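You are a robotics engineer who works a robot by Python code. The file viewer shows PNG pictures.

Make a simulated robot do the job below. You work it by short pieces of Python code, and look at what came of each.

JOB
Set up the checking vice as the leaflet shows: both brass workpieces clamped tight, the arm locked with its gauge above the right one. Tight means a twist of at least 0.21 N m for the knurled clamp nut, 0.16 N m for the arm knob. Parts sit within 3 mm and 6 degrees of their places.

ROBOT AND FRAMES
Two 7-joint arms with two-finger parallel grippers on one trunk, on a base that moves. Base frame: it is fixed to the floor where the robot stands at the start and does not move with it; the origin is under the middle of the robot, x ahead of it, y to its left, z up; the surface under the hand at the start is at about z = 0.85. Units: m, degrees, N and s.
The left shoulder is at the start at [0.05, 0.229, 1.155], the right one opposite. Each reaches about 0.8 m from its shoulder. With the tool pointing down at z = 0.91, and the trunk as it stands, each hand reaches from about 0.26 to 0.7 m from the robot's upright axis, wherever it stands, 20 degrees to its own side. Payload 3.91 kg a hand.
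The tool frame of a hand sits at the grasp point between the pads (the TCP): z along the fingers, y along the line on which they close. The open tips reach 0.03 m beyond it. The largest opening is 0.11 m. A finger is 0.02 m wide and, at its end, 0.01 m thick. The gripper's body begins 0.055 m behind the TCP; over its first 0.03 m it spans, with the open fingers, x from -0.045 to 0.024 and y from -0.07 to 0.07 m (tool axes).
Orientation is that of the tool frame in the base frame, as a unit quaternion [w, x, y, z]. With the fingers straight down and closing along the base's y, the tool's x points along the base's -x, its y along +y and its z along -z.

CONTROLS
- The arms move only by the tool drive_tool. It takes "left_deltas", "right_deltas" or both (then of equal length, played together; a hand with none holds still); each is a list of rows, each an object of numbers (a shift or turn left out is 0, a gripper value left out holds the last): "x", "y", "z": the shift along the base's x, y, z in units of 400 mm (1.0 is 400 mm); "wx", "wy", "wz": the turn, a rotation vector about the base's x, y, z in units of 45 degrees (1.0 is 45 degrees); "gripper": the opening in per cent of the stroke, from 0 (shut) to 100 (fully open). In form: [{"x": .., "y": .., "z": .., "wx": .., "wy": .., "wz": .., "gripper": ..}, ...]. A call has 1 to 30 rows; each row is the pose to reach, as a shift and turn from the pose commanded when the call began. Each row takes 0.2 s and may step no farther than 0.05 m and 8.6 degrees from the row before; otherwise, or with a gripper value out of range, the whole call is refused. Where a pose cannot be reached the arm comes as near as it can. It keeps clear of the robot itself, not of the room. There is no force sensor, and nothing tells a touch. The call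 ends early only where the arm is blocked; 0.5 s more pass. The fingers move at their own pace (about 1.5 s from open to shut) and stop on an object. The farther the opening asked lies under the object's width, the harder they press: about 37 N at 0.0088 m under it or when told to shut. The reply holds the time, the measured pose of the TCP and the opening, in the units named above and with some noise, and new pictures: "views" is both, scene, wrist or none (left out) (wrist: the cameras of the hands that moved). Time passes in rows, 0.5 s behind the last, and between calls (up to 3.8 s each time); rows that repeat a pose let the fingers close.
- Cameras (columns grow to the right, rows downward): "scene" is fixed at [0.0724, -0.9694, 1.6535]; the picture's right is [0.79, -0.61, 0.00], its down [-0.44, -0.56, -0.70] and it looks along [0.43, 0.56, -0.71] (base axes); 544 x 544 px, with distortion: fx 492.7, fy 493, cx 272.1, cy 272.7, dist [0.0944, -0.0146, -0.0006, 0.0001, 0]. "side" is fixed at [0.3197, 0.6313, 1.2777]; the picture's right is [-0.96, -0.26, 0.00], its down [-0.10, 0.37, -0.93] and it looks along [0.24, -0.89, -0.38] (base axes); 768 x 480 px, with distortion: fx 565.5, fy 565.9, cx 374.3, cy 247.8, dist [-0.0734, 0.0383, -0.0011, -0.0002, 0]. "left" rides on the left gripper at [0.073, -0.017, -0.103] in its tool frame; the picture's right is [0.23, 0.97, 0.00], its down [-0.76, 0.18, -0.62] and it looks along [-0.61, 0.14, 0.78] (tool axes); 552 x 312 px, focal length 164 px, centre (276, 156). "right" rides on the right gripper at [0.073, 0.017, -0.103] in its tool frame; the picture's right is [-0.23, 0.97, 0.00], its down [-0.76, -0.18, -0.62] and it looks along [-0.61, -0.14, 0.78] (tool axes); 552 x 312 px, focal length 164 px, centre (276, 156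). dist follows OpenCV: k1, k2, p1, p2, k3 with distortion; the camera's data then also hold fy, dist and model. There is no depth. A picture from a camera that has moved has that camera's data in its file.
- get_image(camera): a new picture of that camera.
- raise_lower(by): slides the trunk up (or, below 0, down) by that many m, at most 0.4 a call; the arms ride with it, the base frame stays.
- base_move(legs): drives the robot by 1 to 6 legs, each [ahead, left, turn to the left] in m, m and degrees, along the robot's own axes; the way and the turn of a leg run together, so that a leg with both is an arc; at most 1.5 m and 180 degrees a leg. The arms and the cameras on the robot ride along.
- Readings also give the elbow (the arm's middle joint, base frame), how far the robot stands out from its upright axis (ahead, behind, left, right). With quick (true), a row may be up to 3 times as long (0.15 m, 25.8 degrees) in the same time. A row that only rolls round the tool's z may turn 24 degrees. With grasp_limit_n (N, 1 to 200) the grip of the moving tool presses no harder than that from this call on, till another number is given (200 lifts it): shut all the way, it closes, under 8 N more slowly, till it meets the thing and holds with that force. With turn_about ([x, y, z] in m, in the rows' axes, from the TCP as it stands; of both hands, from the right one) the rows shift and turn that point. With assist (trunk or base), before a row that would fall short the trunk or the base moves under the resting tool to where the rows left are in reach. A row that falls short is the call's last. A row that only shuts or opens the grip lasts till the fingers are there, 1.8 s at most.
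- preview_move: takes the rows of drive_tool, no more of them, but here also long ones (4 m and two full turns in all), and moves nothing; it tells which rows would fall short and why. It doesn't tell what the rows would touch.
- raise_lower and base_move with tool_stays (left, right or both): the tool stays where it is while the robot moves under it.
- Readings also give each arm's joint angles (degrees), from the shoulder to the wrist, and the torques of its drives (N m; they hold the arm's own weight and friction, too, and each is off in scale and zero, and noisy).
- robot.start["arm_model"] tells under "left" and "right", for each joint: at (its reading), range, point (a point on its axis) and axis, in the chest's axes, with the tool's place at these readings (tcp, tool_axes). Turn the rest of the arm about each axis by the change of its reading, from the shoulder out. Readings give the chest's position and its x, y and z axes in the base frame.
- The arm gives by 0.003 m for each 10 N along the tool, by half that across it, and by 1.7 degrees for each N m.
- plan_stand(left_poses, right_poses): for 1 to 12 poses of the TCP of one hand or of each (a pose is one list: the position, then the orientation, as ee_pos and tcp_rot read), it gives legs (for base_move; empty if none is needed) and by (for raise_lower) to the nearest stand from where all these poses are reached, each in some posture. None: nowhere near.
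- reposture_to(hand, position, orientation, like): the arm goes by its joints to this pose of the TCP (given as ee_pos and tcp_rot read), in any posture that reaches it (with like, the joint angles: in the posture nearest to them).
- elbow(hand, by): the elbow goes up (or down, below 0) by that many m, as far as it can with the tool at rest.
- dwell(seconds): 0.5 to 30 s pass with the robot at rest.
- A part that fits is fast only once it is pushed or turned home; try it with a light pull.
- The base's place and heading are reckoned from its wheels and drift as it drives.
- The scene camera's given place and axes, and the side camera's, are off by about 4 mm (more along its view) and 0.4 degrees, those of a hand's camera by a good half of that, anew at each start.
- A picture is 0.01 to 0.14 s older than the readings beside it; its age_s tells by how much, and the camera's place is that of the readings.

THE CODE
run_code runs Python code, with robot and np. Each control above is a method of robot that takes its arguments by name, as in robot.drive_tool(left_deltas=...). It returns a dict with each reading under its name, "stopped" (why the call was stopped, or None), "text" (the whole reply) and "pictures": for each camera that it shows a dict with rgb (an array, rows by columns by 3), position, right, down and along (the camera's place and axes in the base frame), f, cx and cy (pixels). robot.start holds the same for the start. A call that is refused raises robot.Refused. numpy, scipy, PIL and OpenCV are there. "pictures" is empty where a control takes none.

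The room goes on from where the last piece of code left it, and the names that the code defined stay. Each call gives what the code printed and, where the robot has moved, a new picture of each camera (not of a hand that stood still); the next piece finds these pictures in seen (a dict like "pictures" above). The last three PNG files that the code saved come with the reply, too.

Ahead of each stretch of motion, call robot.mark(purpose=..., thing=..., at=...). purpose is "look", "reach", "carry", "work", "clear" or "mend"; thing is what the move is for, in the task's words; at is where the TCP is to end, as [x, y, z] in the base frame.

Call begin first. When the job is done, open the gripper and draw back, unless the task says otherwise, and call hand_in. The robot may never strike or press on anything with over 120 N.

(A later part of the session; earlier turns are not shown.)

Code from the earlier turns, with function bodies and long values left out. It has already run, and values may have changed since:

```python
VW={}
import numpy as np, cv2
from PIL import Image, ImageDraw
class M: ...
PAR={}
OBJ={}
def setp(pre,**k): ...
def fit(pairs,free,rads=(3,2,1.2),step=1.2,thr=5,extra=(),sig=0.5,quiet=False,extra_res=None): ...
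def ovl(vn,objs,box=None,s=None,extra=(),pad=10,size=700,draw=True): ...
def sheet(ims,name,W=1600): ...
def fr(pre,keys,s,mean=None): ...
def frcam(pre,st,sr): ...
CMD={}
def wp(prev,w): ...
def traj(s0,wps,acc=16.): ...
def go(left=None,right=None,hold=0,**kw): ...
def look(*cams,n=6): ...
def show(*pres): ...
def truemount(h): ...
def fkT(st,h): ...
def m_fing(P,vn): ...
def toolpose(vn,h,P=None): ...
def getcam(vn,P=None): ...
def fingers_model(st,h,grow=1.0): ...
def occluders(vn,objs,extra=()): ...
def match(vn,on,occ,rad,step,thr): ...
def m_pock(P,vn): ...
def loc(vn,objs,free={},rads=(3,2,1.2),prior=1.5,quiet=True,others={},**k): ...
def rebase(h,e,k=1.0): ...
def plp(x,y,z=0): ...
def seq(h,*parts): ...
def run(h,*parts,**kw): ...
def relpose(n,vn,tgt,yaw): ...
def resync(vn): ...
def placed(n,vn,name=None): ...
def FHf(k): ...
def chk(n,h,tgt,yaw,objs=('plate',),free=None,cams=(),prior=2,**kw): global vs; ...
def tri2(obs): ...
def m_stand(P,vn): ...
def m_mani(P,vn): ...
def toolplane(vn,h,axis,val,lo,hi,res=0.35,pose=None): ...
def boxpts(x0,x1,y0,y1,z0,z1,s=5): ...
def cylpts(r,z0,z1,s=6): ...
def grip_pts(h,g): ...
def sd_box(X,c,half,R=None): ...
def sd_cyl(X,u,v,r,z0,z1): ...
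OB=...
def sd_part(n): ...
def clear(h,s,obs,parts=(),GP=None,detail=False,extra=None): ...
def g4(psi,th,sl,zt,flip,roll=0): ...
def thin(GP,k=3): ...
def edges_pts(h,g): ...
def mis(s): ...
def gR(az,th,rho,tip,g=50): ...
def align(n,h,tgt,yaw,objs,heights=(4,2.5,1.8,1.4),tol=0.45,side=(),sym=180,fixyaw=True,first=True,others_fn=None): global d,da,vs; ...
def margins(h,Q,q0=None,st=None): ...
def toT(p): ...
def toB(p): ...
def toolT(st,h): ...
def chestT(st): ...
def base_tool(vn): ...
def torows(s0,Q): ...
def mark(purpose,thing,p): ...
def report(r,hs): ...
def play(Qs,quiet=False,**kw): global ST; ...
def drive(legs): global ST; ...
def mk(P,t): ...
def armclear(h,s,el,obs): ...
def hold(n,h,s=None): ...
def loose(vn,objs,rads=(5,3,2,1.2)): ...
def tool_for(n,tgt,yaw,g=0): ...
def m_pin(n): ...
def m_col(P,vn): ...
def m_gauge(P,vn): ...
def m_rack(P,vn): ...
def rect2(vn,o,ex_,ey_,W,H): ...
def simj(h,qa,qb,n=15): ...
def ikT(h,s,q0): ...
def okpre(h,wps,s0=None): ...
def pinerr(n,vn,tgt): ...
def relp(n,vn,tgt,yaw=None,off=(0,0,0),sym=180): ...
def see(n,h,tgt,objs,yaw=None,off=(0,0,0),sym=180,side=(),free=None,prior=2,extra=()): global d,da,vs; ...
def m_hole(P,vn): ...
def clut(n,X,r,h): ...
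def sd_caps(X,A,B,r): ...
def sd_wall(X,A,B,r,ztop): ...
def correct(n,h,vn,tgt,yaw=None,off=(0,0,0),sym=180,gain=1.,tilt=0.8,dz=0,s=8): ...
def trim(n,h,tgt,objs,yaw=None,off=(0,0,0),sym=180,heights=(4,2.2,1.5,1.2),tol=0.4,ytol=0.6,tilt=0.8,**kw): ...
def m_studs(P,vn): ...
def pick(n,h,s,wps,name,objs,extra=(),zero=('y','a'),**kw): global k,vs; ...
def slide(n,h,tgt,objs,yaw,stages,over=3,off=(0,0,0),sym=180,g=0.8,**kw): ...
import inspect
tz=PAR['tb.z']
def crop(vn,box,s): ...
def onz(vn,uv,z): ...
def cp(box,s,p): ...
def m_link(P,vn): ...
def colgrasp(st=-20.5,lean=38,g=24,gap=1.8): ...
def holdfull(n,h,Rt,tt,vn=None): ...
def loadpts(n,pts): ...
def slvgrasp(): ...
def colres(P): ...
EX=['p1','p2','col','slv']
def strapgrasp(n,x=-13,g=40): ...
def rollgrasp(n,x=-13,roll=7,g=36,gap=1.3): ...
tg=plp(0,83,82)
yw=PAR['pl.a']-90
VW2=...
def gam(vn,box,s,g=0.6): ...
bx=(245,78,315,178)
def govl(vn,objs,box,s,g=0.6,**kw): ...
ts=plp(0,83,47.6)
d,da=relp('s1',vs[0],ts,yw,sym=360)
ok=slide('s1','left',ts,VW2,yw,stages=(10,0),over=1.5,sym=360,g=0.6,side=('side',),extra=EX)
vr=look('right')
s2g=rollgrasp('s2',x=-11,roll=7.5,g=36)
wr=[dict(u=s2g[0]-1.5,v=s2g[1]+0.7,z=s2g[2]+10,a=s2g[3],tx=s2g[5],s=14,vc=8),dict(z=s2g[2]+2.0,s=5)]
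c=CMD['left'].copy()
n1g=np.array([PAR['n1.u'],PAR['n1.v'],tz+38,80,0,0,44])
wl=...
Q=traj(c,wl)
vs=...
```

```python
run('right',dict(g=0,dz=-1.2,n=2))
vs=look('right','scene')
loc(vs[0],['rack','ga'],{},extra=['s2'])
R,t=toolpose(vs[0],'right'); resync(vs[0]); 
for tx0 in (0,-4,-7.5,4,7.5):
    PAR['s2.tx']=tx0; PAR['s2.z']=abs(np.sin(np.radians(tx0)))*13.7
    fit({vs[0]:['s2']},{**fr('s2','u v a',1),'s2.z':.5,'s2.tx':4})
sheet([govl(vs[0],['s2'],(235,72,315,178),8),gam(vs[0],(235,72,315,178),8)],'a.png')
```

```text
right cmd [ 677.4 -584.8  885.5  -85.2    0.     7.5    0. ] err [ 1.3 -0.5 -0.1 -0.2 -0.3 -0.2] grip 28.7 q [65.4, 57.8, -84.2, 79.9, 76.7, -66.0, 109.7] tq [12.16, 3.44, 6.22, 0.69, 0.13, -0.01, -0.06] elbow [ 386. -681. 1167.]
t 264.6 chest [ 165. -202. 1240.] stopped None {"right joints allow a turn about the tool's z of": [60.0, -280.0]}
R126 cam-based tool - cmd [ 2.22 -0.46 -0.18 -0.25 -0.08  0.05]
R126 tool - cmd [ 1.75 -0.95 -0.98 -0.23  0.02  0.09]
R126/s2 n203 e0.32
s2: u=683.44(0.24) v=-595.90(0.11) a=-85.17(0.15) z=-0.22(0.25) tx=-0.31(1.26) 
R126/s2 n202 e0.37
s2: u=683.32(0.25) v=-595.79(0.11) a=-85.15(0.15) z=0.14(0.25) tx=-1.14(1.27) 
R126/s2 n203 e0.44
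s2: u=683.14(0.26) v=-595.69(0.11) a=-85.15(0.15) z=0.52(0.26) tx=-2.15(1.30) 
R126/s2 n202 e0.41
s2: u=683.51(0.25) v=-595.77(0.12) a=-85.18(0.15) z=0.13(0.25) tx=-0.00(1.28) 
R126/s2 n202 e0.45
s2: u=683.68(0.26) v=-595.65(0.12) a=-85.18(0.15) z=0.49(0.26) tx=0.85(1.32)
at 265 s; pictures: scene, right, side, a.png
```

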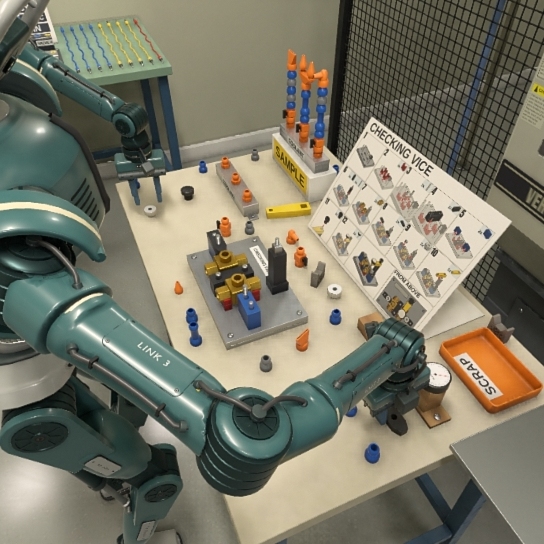

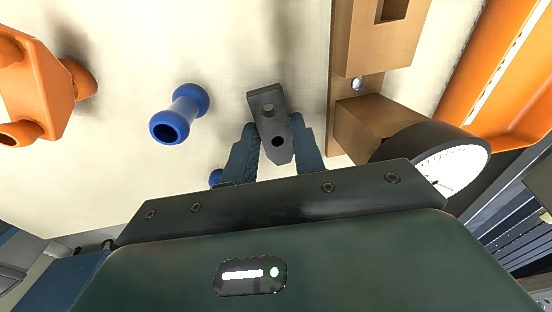

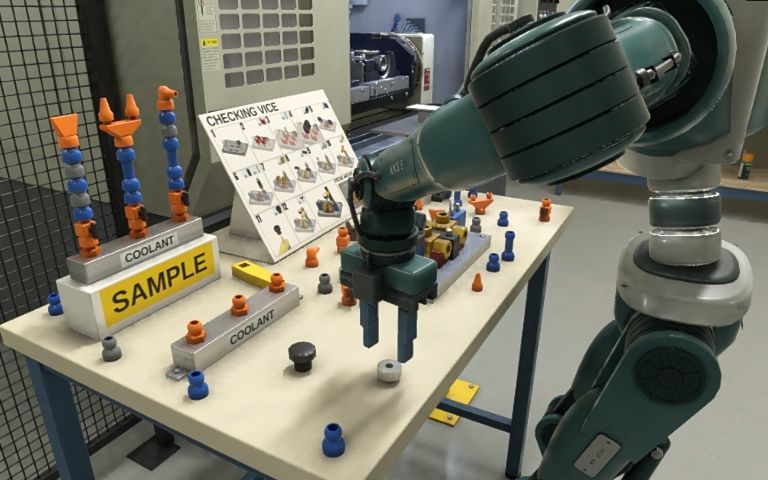

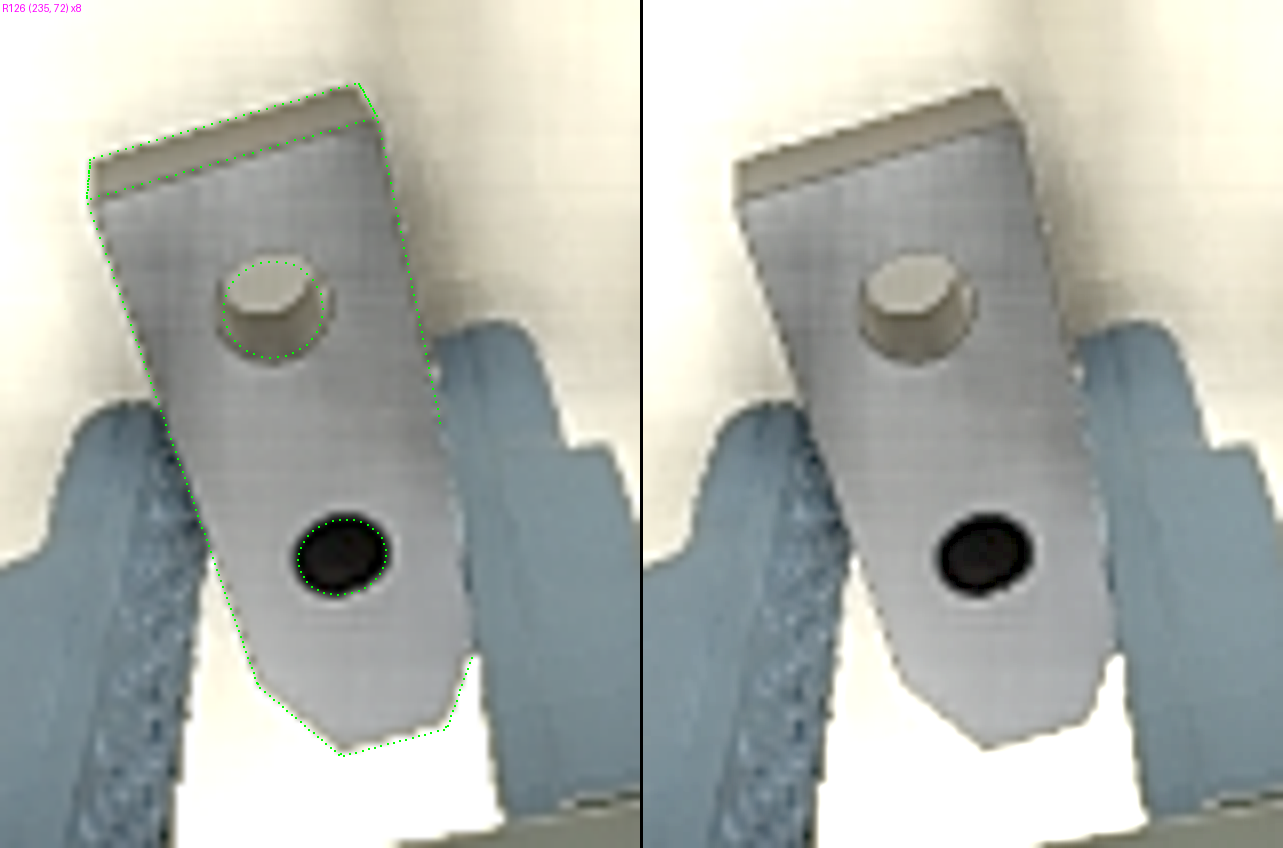

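```python
setp('s2',u=683.45,v=-595.9,a=-85.17,z=0,tx=0)
k=holdfull('s2','right',R,t); show(k); vgr=vs[0]
mark('carry','second black strap',plp(0,-94,79))
run('right',[dict(dz=12,du=-2,s=10,r=6),dict(dz=28,du=-6,dv=4,s=18)])
vs=look('right','scene')
loc(vs[0],['rack','ga'],{},extra=['s2'])
sheet([govl(vgr,['s2'],(235,72,315,178),7),govl(vs[0],['s2'],(235,72,315,178),7)],'a.png')
```

```text
hs2_126: x=-10.44 y=-1.06 z=34.68 ty=-0.02 tx=7.59 a=0.26
right cmd [ 671.1 -581.8  924.5  -85.2    0.     7.5    0. ] err [ 0.  -1.2  1.  -0.4 -0.3 -0.1] grip 27.9 q [68.2, 61.3, -82.3, 86.3, 77.2, -71.2, 111.9] tq [12.44, 3.09, 7.32, 0.62, 0.03, 0.13, -0.07] elbow [ 374. -693. 1183.]
t 265.8 chest [ 165. -202. 1240.] stopped None {"right joints allow a turn about the tool's z of": [60.0, -280.0]}
R127 cam-based tool - cmd [-0.47 -0.71  1.78 -0.21 -0.21  0.09]
R127 tool - cmd [-0.32 -0.49  0.44 -0.22 -0.07  0.16]
at 266 s; pictures: scene, right, side, a.png
```

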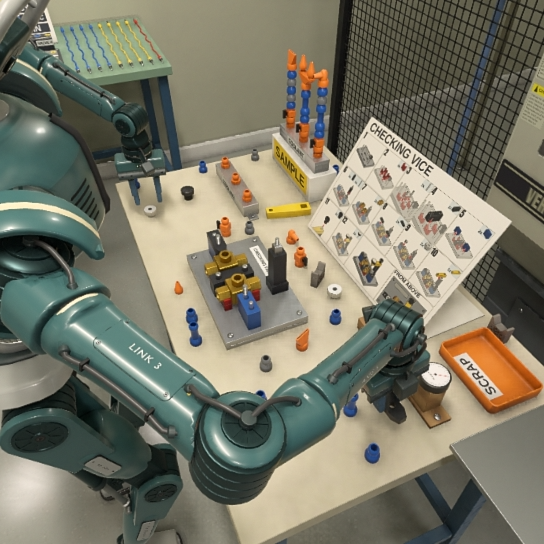

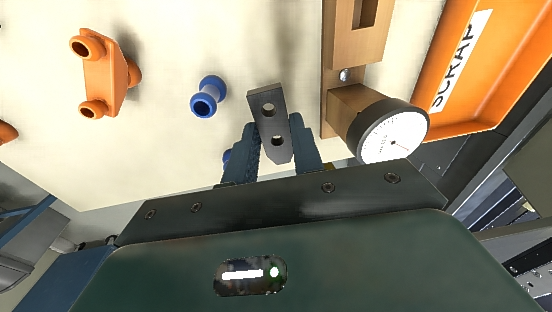

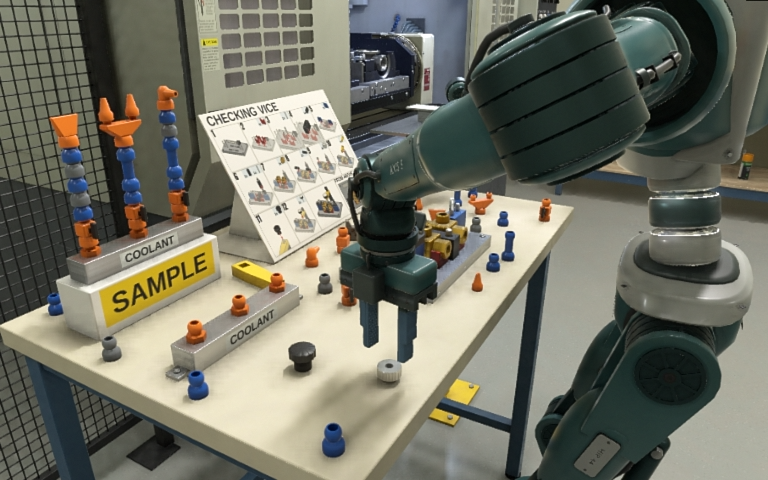

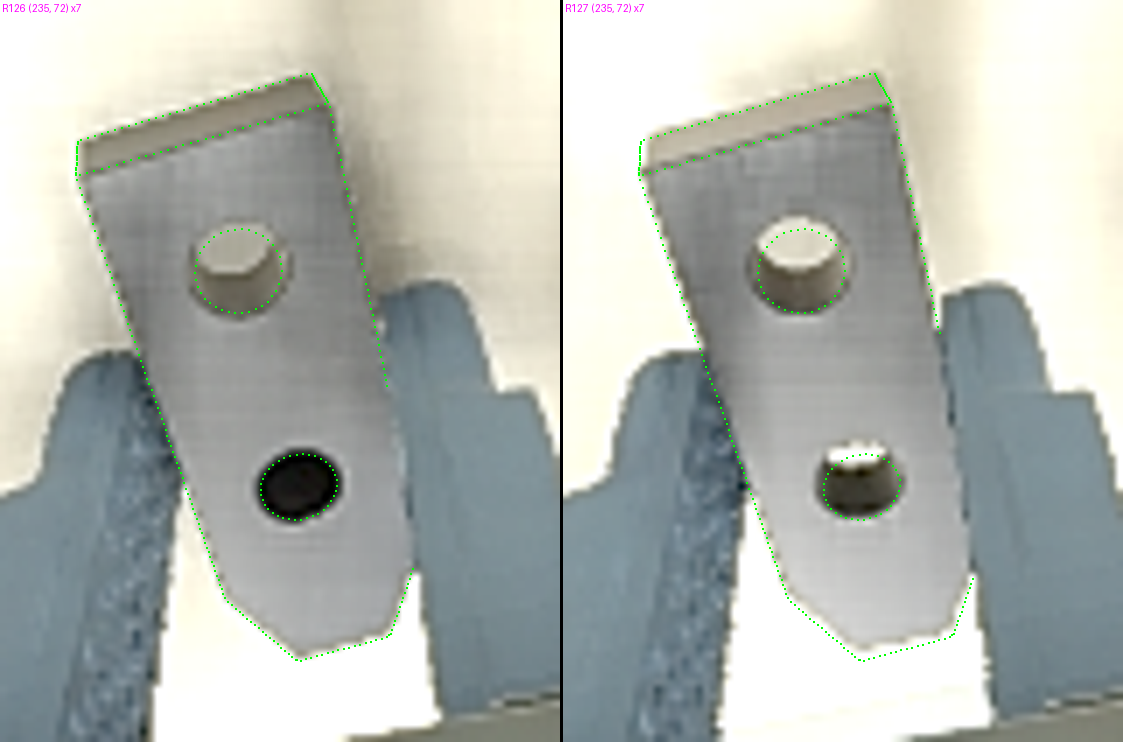

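```python
PAR['STR.r']=5.5; PAR['STR.r2']=5.5
fit({vgr:['s2']},{'STR.r':.5,'STR.r2':.5})
setp(k,tx=2,y=-0.3,z=35.3)
fit({vs[0]:['s2']},{**fr(k,'x z',1),k+'.y':.4,k+'.a':.3,k+'.ty':1.5,k+'.tx':2})
tg=plp(0,-83,82); yw=PAR['pl.a']+90
sv_=PAR[k+'.tx']; PAR[k+'.tx']=min(sv_,1.); c0=CMD['right'][3]; CMD['right'][3]=90
st_=tool_for('s2',tg+[0,0,12],yw); CMD['right'][3]=c0; PAR[k+'.tx']=sv_; print(st_,CMD['right'])
wps=[dict(du=-14,dv=12,z=985,da=10,s=30,r=30),dict(u=570,v=-410,z=1020,a=35,tx=2,r=50,s=45),dict(u=st_[0],v=st_[1],z=st_[2]+7,a=st_[3],ty=st_[4],tx=st_[5],r=6),dict(z=st_[2],s=10)]
lp=loadpts('s2',boxpts(-45,29,-14,14,0,13))
Q=traj(CMD['right'],wps); cl=[clear('right',s,['clutter','studs','col','ga'],extra=lp,detail=1)[0] for s in Q]; print(len(Q),cl[::3])
if min(c_[1] for c_ in cl)>6 and okpre('right',wps):
    run('right',wps)
    VW3=VW2+['s1']
    see('s2','right',tg,VW3,yw,sym=360,side=('side','scene'),extra=EX); show(k)
    sheet([govl('R127',['s2'],(235,72,315,178),7),govl(vs[0],['s2'],(235,72,315,178),7),ovl(vs[0],VW3,box=(180,10,420,190),extra=['p1','p2','s2'],s=3),govl(vs[2],['s2','studs'],(225,255,275,315),8)],'a.png')
```

```text
R126/s2 n210 e0.28
STR: r=5.60(0.10) r2=5.68(0.10) 
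R127/s2 n212 e0.24
hs2_126: x=-10.19(0.16) z=35.77(0.25) y=-0.34(0.19) a=0.02(0.13) ty=0.11(0.29) tx=2.78(0.86) 
[ 531.3427 -291.6806 1002.4698   89.7972   -0.1071    1.        0.    ] [ 671.1004 -581.7838  924.4794  -85.1905    0.        7.5       0.    ]
26 [(('load', 'clutter'), 19.6), (('load', 'clutter'), 38.7), (('load', 'clutter'), 46.1), (('load', 'clutter'), 60.8), (('load', 'clutter'), 79.5), (('load', 'clutter'), 87.8), (('load', 'studs'), 68.2), (('load', 'studs'), 24.7), (('load', 'studs'), 18.0)]
preview: every row is in reach | my margin 26 err 0.0 end q [ 90.  34. -99. 118.  87. -82.  -5.]
right cmd [ 531.3 -291.7 1002.5   89.8   -0.1    1.     0. ] err [-0.8  0.9 -1.5 -0.3  0.2  0.1] grip 27.9 q [79.7, 34.3, -87.5, 117.7, 82.0, -91.1, -6.0] tq [12.28, 0.89, 6.7, 0.57, -0.04, 0.06, -0.05] elbow [ 481. -588. 1188.]
t 271.4 chest [ 166. -202. 1236.] stopped None {"right joints allow a turn about the tool's z of": [180.0, -160.0]}
R128 cam-based tool - cmd [-0.74  0.65 -1.83 -0.41  0.18  0.18]
R128 tool - cmd [ 0.22 -0.14 -0.74 -0.39  0.23  0.19]
   s2 minus target [ 0.17 -0.28 11.22] yaw -0.39 up axis [-1.58  0.25]
hs2_126: x=-10.19 y=-0.34 z=35.77 ty=0.11 tx=2.78 a=0.02
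at 271 s; pictures: scene, right, side, a.png
```

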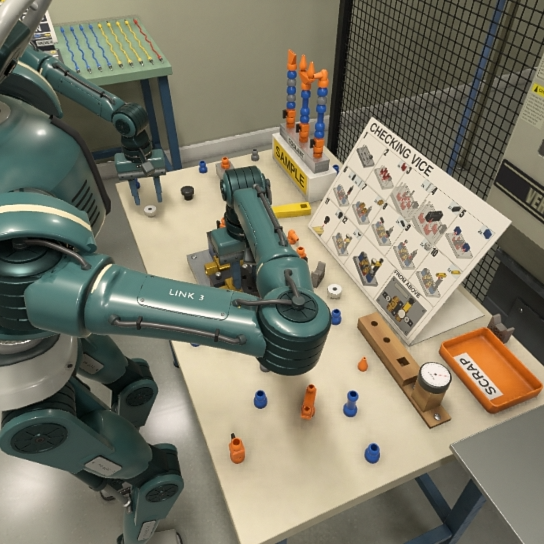

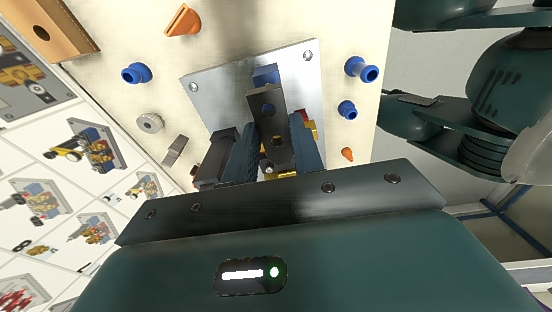

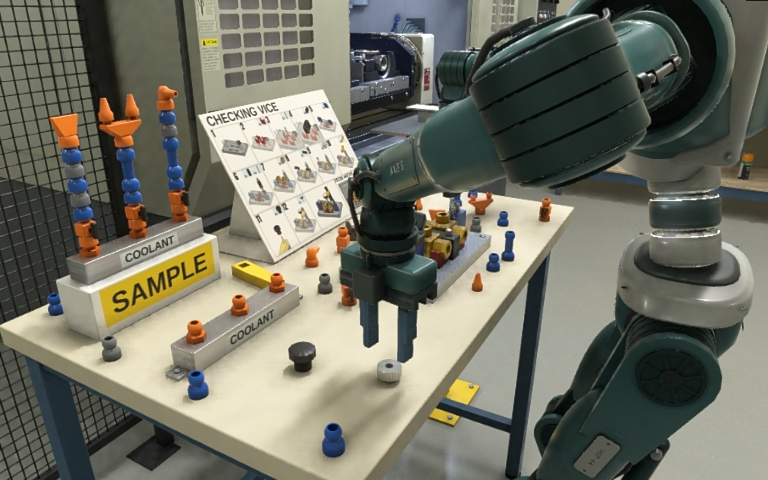

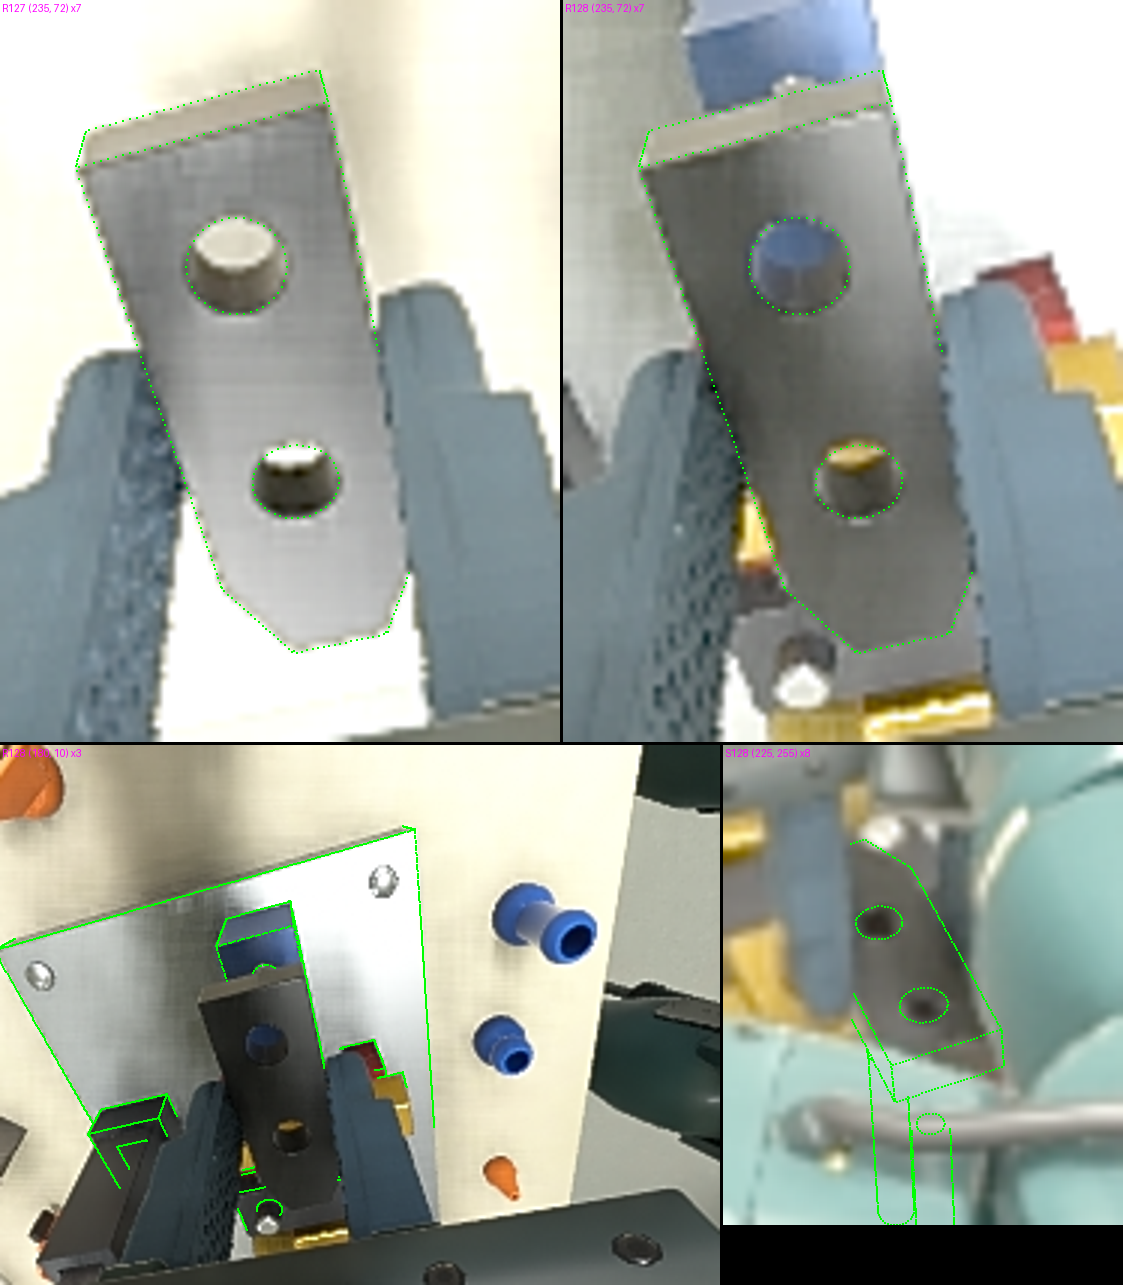

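```python
PAR[k+'.tx']=1.8; PAR[k+'.y']=-0.15
run('right',[dict(dz=-d[2]+2.5,da=0.4,dty=-0.2,s=5)],quiet=True)
see('s2','right',tg,VW3,yw,sym=360,extra=EX)
if np.abs(d[:2]).max()>0.6: print(trim('s2','right',tg,VW3,yw,(0,0,0),360,heights=(1.8,1.3),tol=0.5,tilt=0,extra=EX))
if np.abs(d[:2]).max()<0.7:
    run('right',[dict(dz=-d[2]-6,s=4)])
    see('s2','right',tg,VW3,yw,sym=360,prior=3,extra=EX)
sheet([govl(vs[0],['s2'],(235,72,315,178),7)],'a.png',W=1700)
```

```text
R129 cam-based tool - cmd [ 0.18  0.41 -0.59 -0.33  0.45  0.08]
R129 tool - cmd [ 0.66 -0.41 -0.   -0.33  0.48  0.15]
   s2 minus target [ 0.37 -0.58  3.23] yaw 0.07 up axis [-0.65  0.28]
right cmd [ 531.3 -291.7  984.5   90.2   -0.3    1.     0. ] err [-1.1  1.  -0.1 -0.3  0.3 -0. ] grip 27.9 q [78.0, 34.2, -88.8, 117.1, 79.7, -89.7, -6.7] tq [12.22, 0.16, 6.71, 1.0, 0.0, 0.02, -0.06] elbow [ 481. -586. 1183.]
t 272.9 chest [ 166. -202. 1236.] stopped None {"right joints allow a turn about the tool's z of": [180.0, -160.0]}
R130 cam-based tool - cmd [-0.73  1.47  0.05 -0.2   0.41  0.17]
R130 tool - cmd [ 0.02 -0.12  0.51 -0.3   0.43  0.13]
   s2 minus target [-0.27 -0.26 -5.48] yaw 0.1 up axis [-0.67  0.23]
at 273 s; pictures: scene, right, side, a.png
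```

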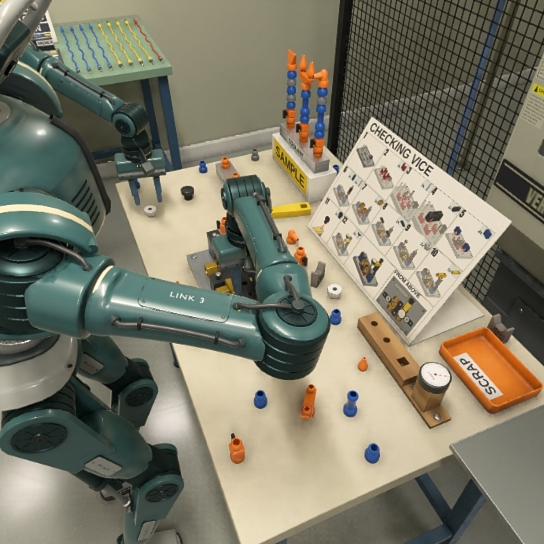

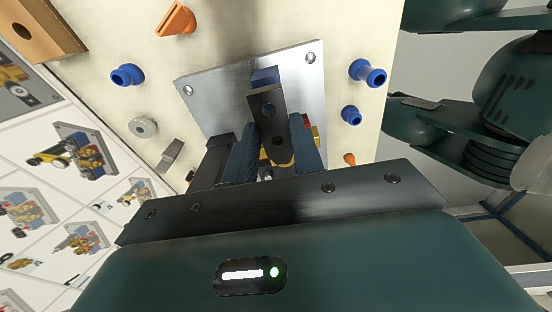

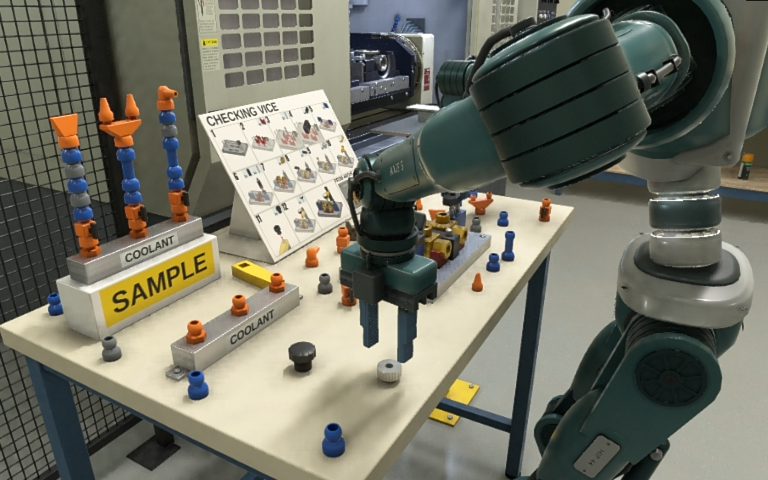

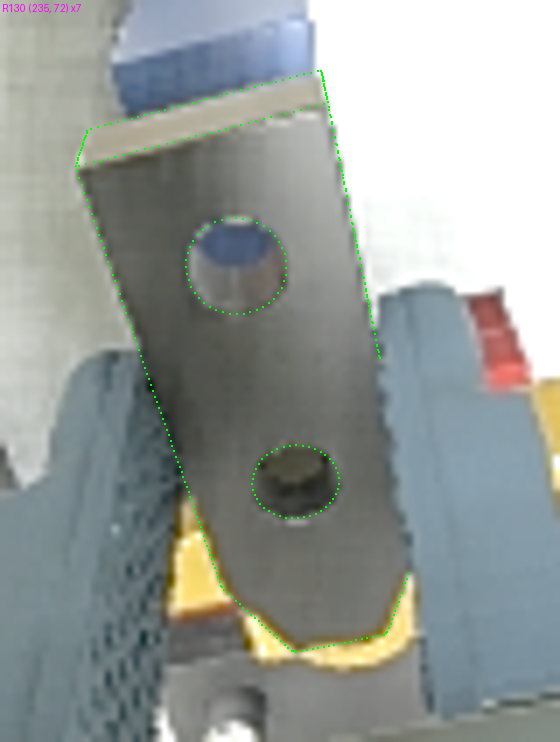

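```python
ts=plp(0,-83,48.3)
d,da=relp('s2',vs[0],ts,yw,sym=360)
ok=slide('s2','right',ts,VW3,yw,stages=(10,0),over=1.5,sym=360,g=0.6,extra=EX)
print(ok)
sheet([govl(vs[0],['s2'],(235,60,315,178),7)],'a.png',W=1700)
```

```text
s2 minus target [-0.27 -0.26 28.22] yaw 0.1 up axis [-0.67  0.23]
R131 cam-based tool - cmd [-0.2   0.54  0.42 -0.26  0.28  0.06]
R131 tool - cmd [-0.24 -0.95  0.15 -0.29  0.29  0.09]
   s2 minus target [-0.49 -1.01  9.67] yaw 0.11 up axis [-0.71  0.09]
right cmd [ 531.6 -291.1  955.1   90.2   -0.3    1.     0. ] err [-0.6  1.4  2.8 -0.2  0.3 -0. ] grip 27.8 q [75.8, 33.8, -91.6, 115.7, 76.3, -86.8, -7.2] tq [10.08, 0.23, 5.04, 1.17, 0.12, 0.36, -0.06] elbow [ 480. -584. 1175.]
t 274.7 chest [ 165. -202. 1237.] stopped None {"right joints allow a turn about the tool's z of": [190.0, -160.0]}
R132 cam-based tool - cmd [-0.39  0.7   2.93 -0.25  0.44  0.09]
R132 tool - cmd [-0.6  -0.44  3.17 -0.24  0.54  0.09]
   s2 minus target [-0.57 -0.04  1.47] yaw 0.16 up axis [-0.71  0.34]
True
at 275 s; pictures: scene, right, side, a.png
```

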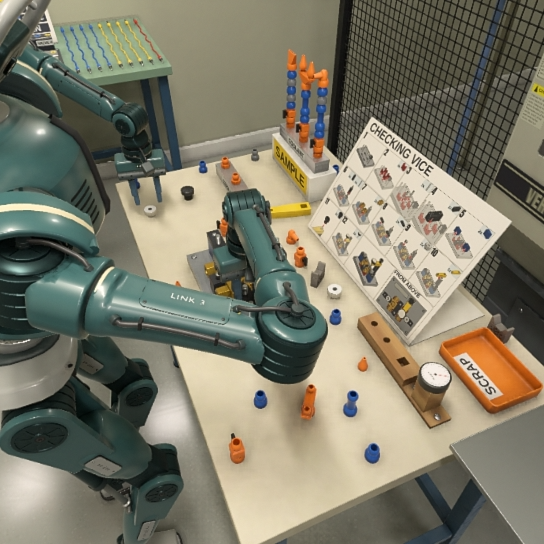

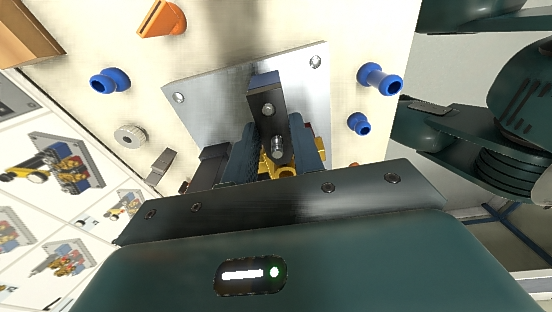

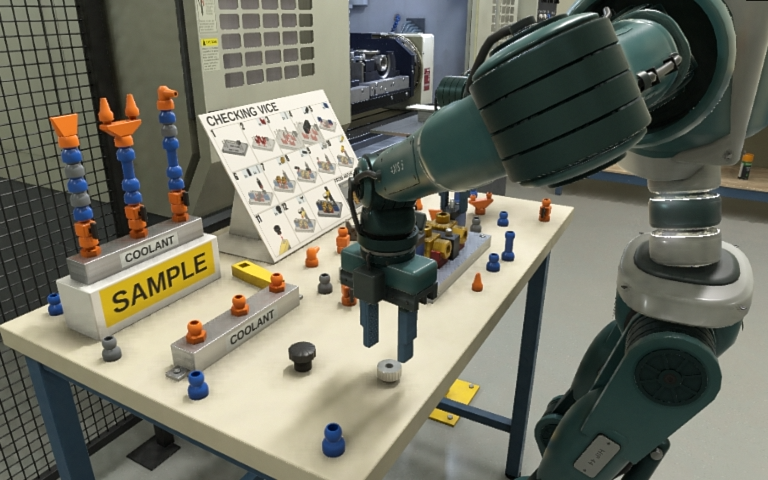

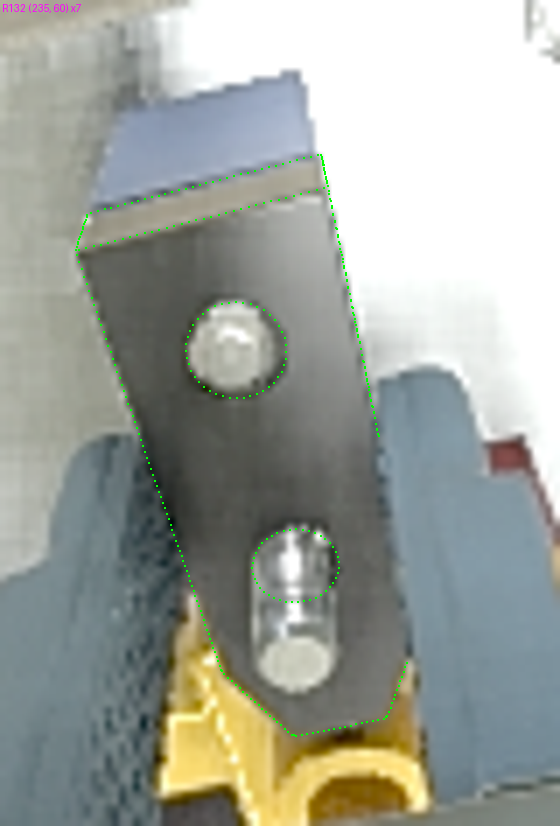

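```python
placed('s2',vs[0]); PAR['s2p.z']=22.7+48.5; PAR['s1p.z']=22.7+48.5
VA=VW3+['s2']
vl=look('left','side'); e=loc(vl[0],['n1','knob','mani'],fr('n1','u v',1),others={vl[1]:['n1'],'D114':['n1']}); show('n1')
n1g=np.array([PAR['n1.u']-e[0]*.8,PAR['n1.v']-e[1]*.8,tz+37.5,80,0,0,44])
wl=[dict(p=n1g[:3],ty=-0.7,tx=-0.1,s=14)]
c=CMD['right'].copy(); c[6]=40; c[2]+=2
n2g=np.array([PAR['n2.u'],PAR['n2.v'],tz+37.5,90,0,0,44])
wr=[dict(z=1010,s=25,r=14),dict(u=600,v=-335,z=1030,ty=0,tx=0,r=35),dict(u=n2g[0]-12,v=n2g[1]-12,z=985,a=90,g=44,r=25),dict(u=n2g[0],v=n2g[1],z=925)]
Q=traj(c,wr); print(len(Q),[clear('right',s,['clutter','studs','col','leaflet','link'],detail=1)[0] for s in Q[::2]]); print(clear('right',n2g,['clutter','col','leaflet','link','rack'],detail=4))
if okpre('left',wl) and okpre('right',wr):
    mark('clear','second black strap',c[:3]+[0,0,50])
    run('right',dict(g=40,dz=2),quiet=True)
    mark('reach','knurled clamp nut',n1g)
    Qr=traj(CMD['right'],wr); Ql=traj(CMD['left'],wl); Ql=np.r_[np.repeat(CMD['left'][None],len(Qr)-len(Ql),0),Ql]
    play({'left':Ql,'right':Qr})
    vs=look('left','right','side','scene')
    loc(vs[0],['n1','knob'],{})
    R,t=toolpose(vs[0],'left'); print(t-[PAR['n1.u'],PAR['n1.v'],tz+30])
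    sheet([ovl(vs[0],['n1'],box=(230,85,330,170),s=7),ovl(vs[2],['n1'],size=600,pad=25),ovl(vs[1],['n2'],box=(230,75,330,160),s=6),govl(vs[3],['s1','s2'],(195,225,275,325),7)],'a.png')
```

```text
s2p: u=530.52 v=-281.47 z=72.53 a=89.98
L133 cam-based tool - cmd [ 0.59  2.8  -0.57 -0.14  0.78  0.15]
L133 tool - cmd [ 1.72  1.83 -1.14 -0.15  0.93 -0.02]
n1: u=432.28 v=154.27
12 [(('fing', 'studs'), 14.7), (('fing', 'studs'), 26.3), (('fing', 'studs'), 51.2), (('fing', 'col'), 59.0), (('body', 'col'), 53.3), (('fing', 'clutter'), 26.8)]
[(('fing', 'clutter'), 21.2), (('fing', 'link'), 40.5), (('body', 'col'), 47.3), (('body', 'clutter'), 48.9)]
preview: every row is in reach | my margin 12 err 0.0 end q [ 45.  87. -82. 130.  63. -65. 128.]
preview: every row is in reach | my margin 27 err 0.0 end q [ 79.  15. -95.  60.  85. -78. -44.]
left cmd [430.9 152.8 887.5  80.   -0.7  -0.1  44. ] err [ 1.4  2.5 -2.  -0.   0.3  0. ] grip 43.9 q [48.8, 87.6, -85.0, 129.0, 63.7, -63.9, 127.2] tq [5.52, 6.45, 4.01, 0.99, 0.41, -0.03, -0.05] elbow [ 239.  338. 1213.]
right cmd [ 732.9 -292.5  925.    90.     0.     0.    44. ] err [-0.1  1.5  0.8  0.2  0.   0. ] grip 43.7 q [76.6, 15.1, -89.4, 60.0, 80.2, -81.0, -44.2] tq [16.38, 0.73, 5.8, 0.8, -0.06, 0.05, -0.05] elbow [ 514. -491. 1163.]
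t 278.3 chest [ 165. -203. 1237.] stopped None {"left joints allow a turn about the tool's z of": [300.0, -40.0], "right joints allow a turn about the tool's z of": [220.0, -120.0]}
L134 cam-based tool - cmd [ 1.89  2.85 -1.91 -0.23  0.41  0.17]
R134 cam-based tool - cmd [ 0.01  1.63  1.38  0.17  0.04 -0.02]
L134 tool - cmd [ 1.05  0.07 -1.69 -0.16  0.42  0.17]
[-0.3275 -1.3947  5.8066]
at 278 s; pictures: scene, right, left, side, a.png
```

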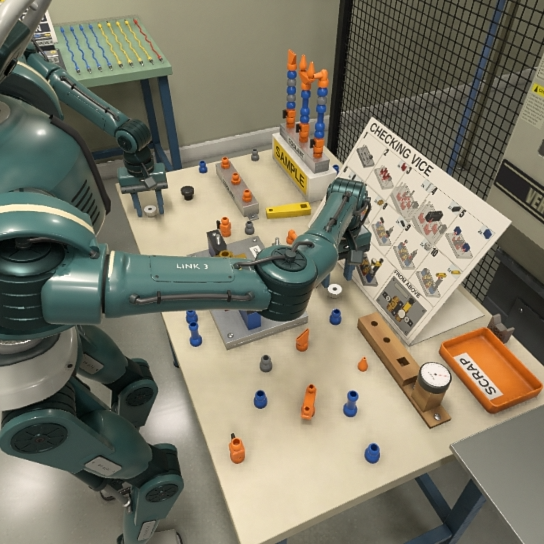

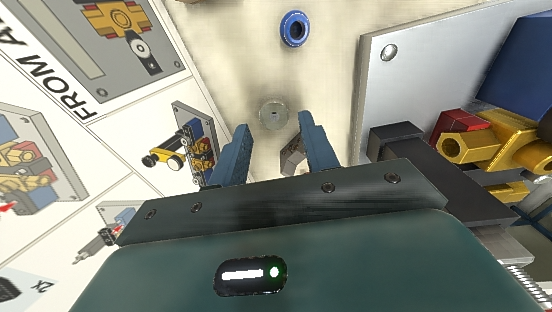

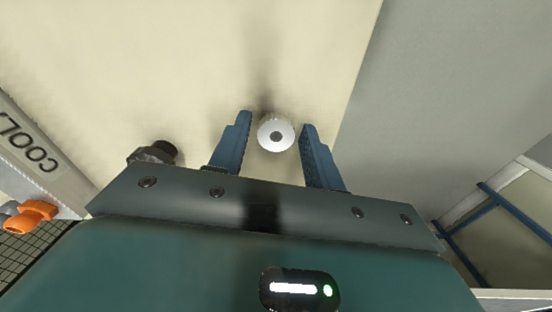

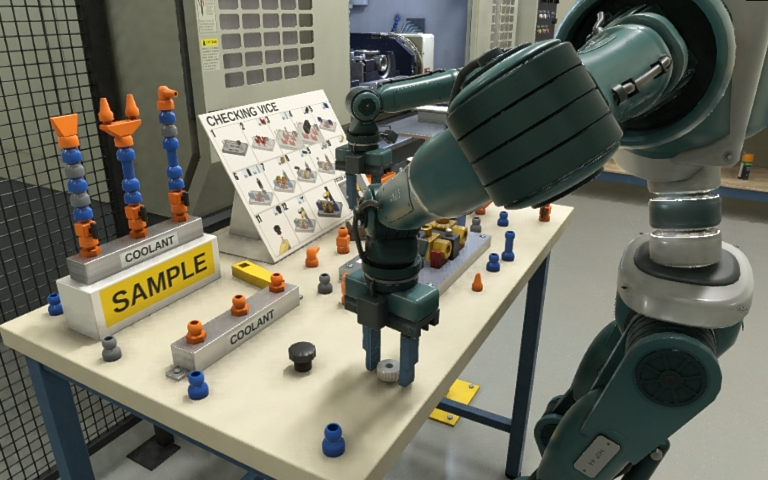

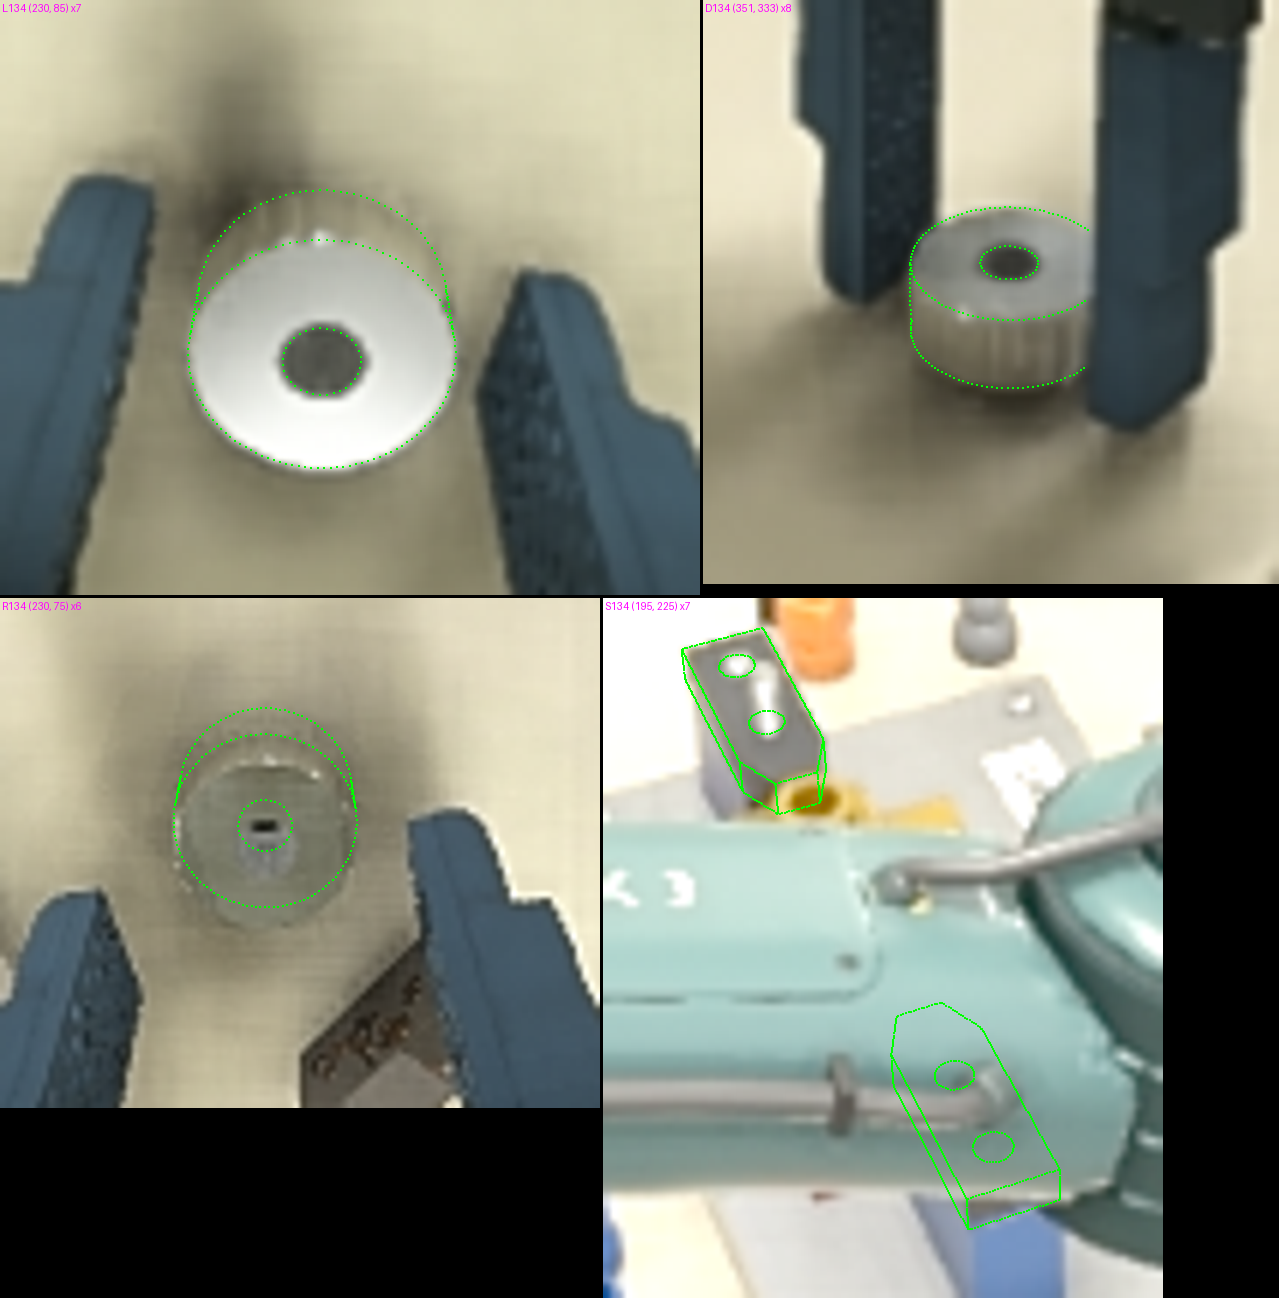

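```python
vR134=vs[1]
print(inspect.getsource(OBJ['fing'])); show('FG')
fit({vs[0]:['n1'],vs[2]:['n1','fing']},{**frcam(vs[0],1.5,.1),**fr('n1','u v',.3)})
R,t=toolpose(vs[0],'left'); print(t-[PAR['n1.u'],PAR['n1.v'],tz+30], R.T@(np.array([PAR['n1.u'],PAR['n1.v'],tz+13])-t))
sheet([ovl(vs[0],['n1','fing'],box=(200,85,350,190),s=6),ovl(vs[2],['n1','fing'],box=(350,310,430,400),s=8)],'a.png')
```

```text
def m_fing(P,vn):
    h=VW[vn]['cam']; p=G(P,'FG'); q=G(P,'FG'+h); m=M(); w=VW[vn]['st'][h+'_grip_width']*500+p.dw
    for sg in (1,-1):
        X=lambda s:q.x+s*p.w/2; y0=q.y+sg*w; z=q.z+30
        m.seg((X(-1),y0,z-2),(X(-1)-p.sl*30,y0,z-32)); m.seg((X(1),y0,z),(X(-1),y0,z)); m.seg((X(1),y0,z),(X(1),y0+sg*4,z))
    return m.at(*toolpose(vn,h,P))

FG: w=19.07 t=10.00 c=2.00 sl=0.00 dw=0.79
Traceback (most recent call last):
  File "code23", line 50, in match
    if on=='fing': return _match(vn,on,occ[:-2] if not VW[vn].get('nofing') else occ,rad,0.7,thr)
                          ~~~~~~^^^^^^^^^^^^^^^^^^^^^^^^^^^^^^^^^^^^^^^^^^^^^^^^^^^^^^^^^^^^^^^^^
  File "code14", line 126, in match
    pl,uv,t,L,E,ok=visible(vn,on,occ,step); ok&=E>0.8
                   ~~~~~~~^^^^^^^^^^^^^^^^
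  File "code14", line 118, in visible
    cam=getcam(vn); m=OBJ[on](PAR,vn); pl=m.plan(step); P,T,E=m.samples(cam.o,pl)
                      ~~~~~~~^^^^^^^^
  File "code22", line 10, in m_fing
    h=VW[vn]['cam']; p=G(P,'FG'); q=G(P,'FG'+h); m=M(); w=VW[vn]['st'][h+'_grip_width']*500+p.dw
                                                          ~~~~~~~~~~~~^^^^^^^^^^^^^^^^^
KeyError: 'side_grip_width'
at 278 s; pictures: none, as the robot has not moved
```

```python
def m_tips(P,vn):
    m=M(); ms=[]
    h=TIPH[0]; w=VW[VW[vn]['pair'][h]]['st'][h+'_grip_width']*500
    for sg in (1,-1): m.box(0,sg*(w+5),20,10,6,30)
    return m.at(*toolpose(vn,h,P))
TIPH=['left']; OBJ['tips']=m_tips
def drawtips(vn,h,box,s,objs=()):
    im=govl(vn,list(objs),box,s,g=0.75) if objs else gam(vn,box,s,0.75); dr=ImageDraw.Draw(im); c=getcam(vn); R,t=toolpose(vn,h); w=VW[VW[vn]['pair'][h]]['st'][h+'_grip_width']*500
    for sg in (1,-1):
        for y in (w,w+10):
            P_=np.array([[-10,sg*y,6],[-10,sg*y,30],[10,sg*y,30],[10,sg*y,6]])@R.T+t; uv=(c.proj(P_)-box[:2]+.5)*s-.5; dr.line([tuple(p) for p in uv],fill=(255,0,0) if y==w else (255,160,0))
    return im
fit({vs[0]:['n1'],vs[2]:['n1']},{**frcam(vs[0],1.5,.1),**fr('n1','u v',.3)})
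R,t=toolpose(vs[0],'left'); print(t-[PAR['n1.u'],PAR['n1.v'],tz+30], R.T@(np.array([PAR['n1.u'],PAR['n1.v'],tz+13])-t))
sheet([drawtips(vs[0],'left',(220,95,335,170),7,['n1']),drawtips(vs[2],'left',(355,335,425,395),10,['n1'])],'a.png')
```

```text
L134/n1 n150 e0.33 D134/n1 n124 e0.20
L134: tx=-0.83(0.17) ty=-2.88(0.30) tz=0.51(0.39) rx=-0.01(0.10) ry=0.01(0.10) rz=0.00(0.10) 
n1: u=432.29(0.15) v=154.39(0.17) 
[-0.3253 -1.6175  6.098 ] [-1.5375 -0.0615 23.1057]
at 278 s; pictures: a.png
```

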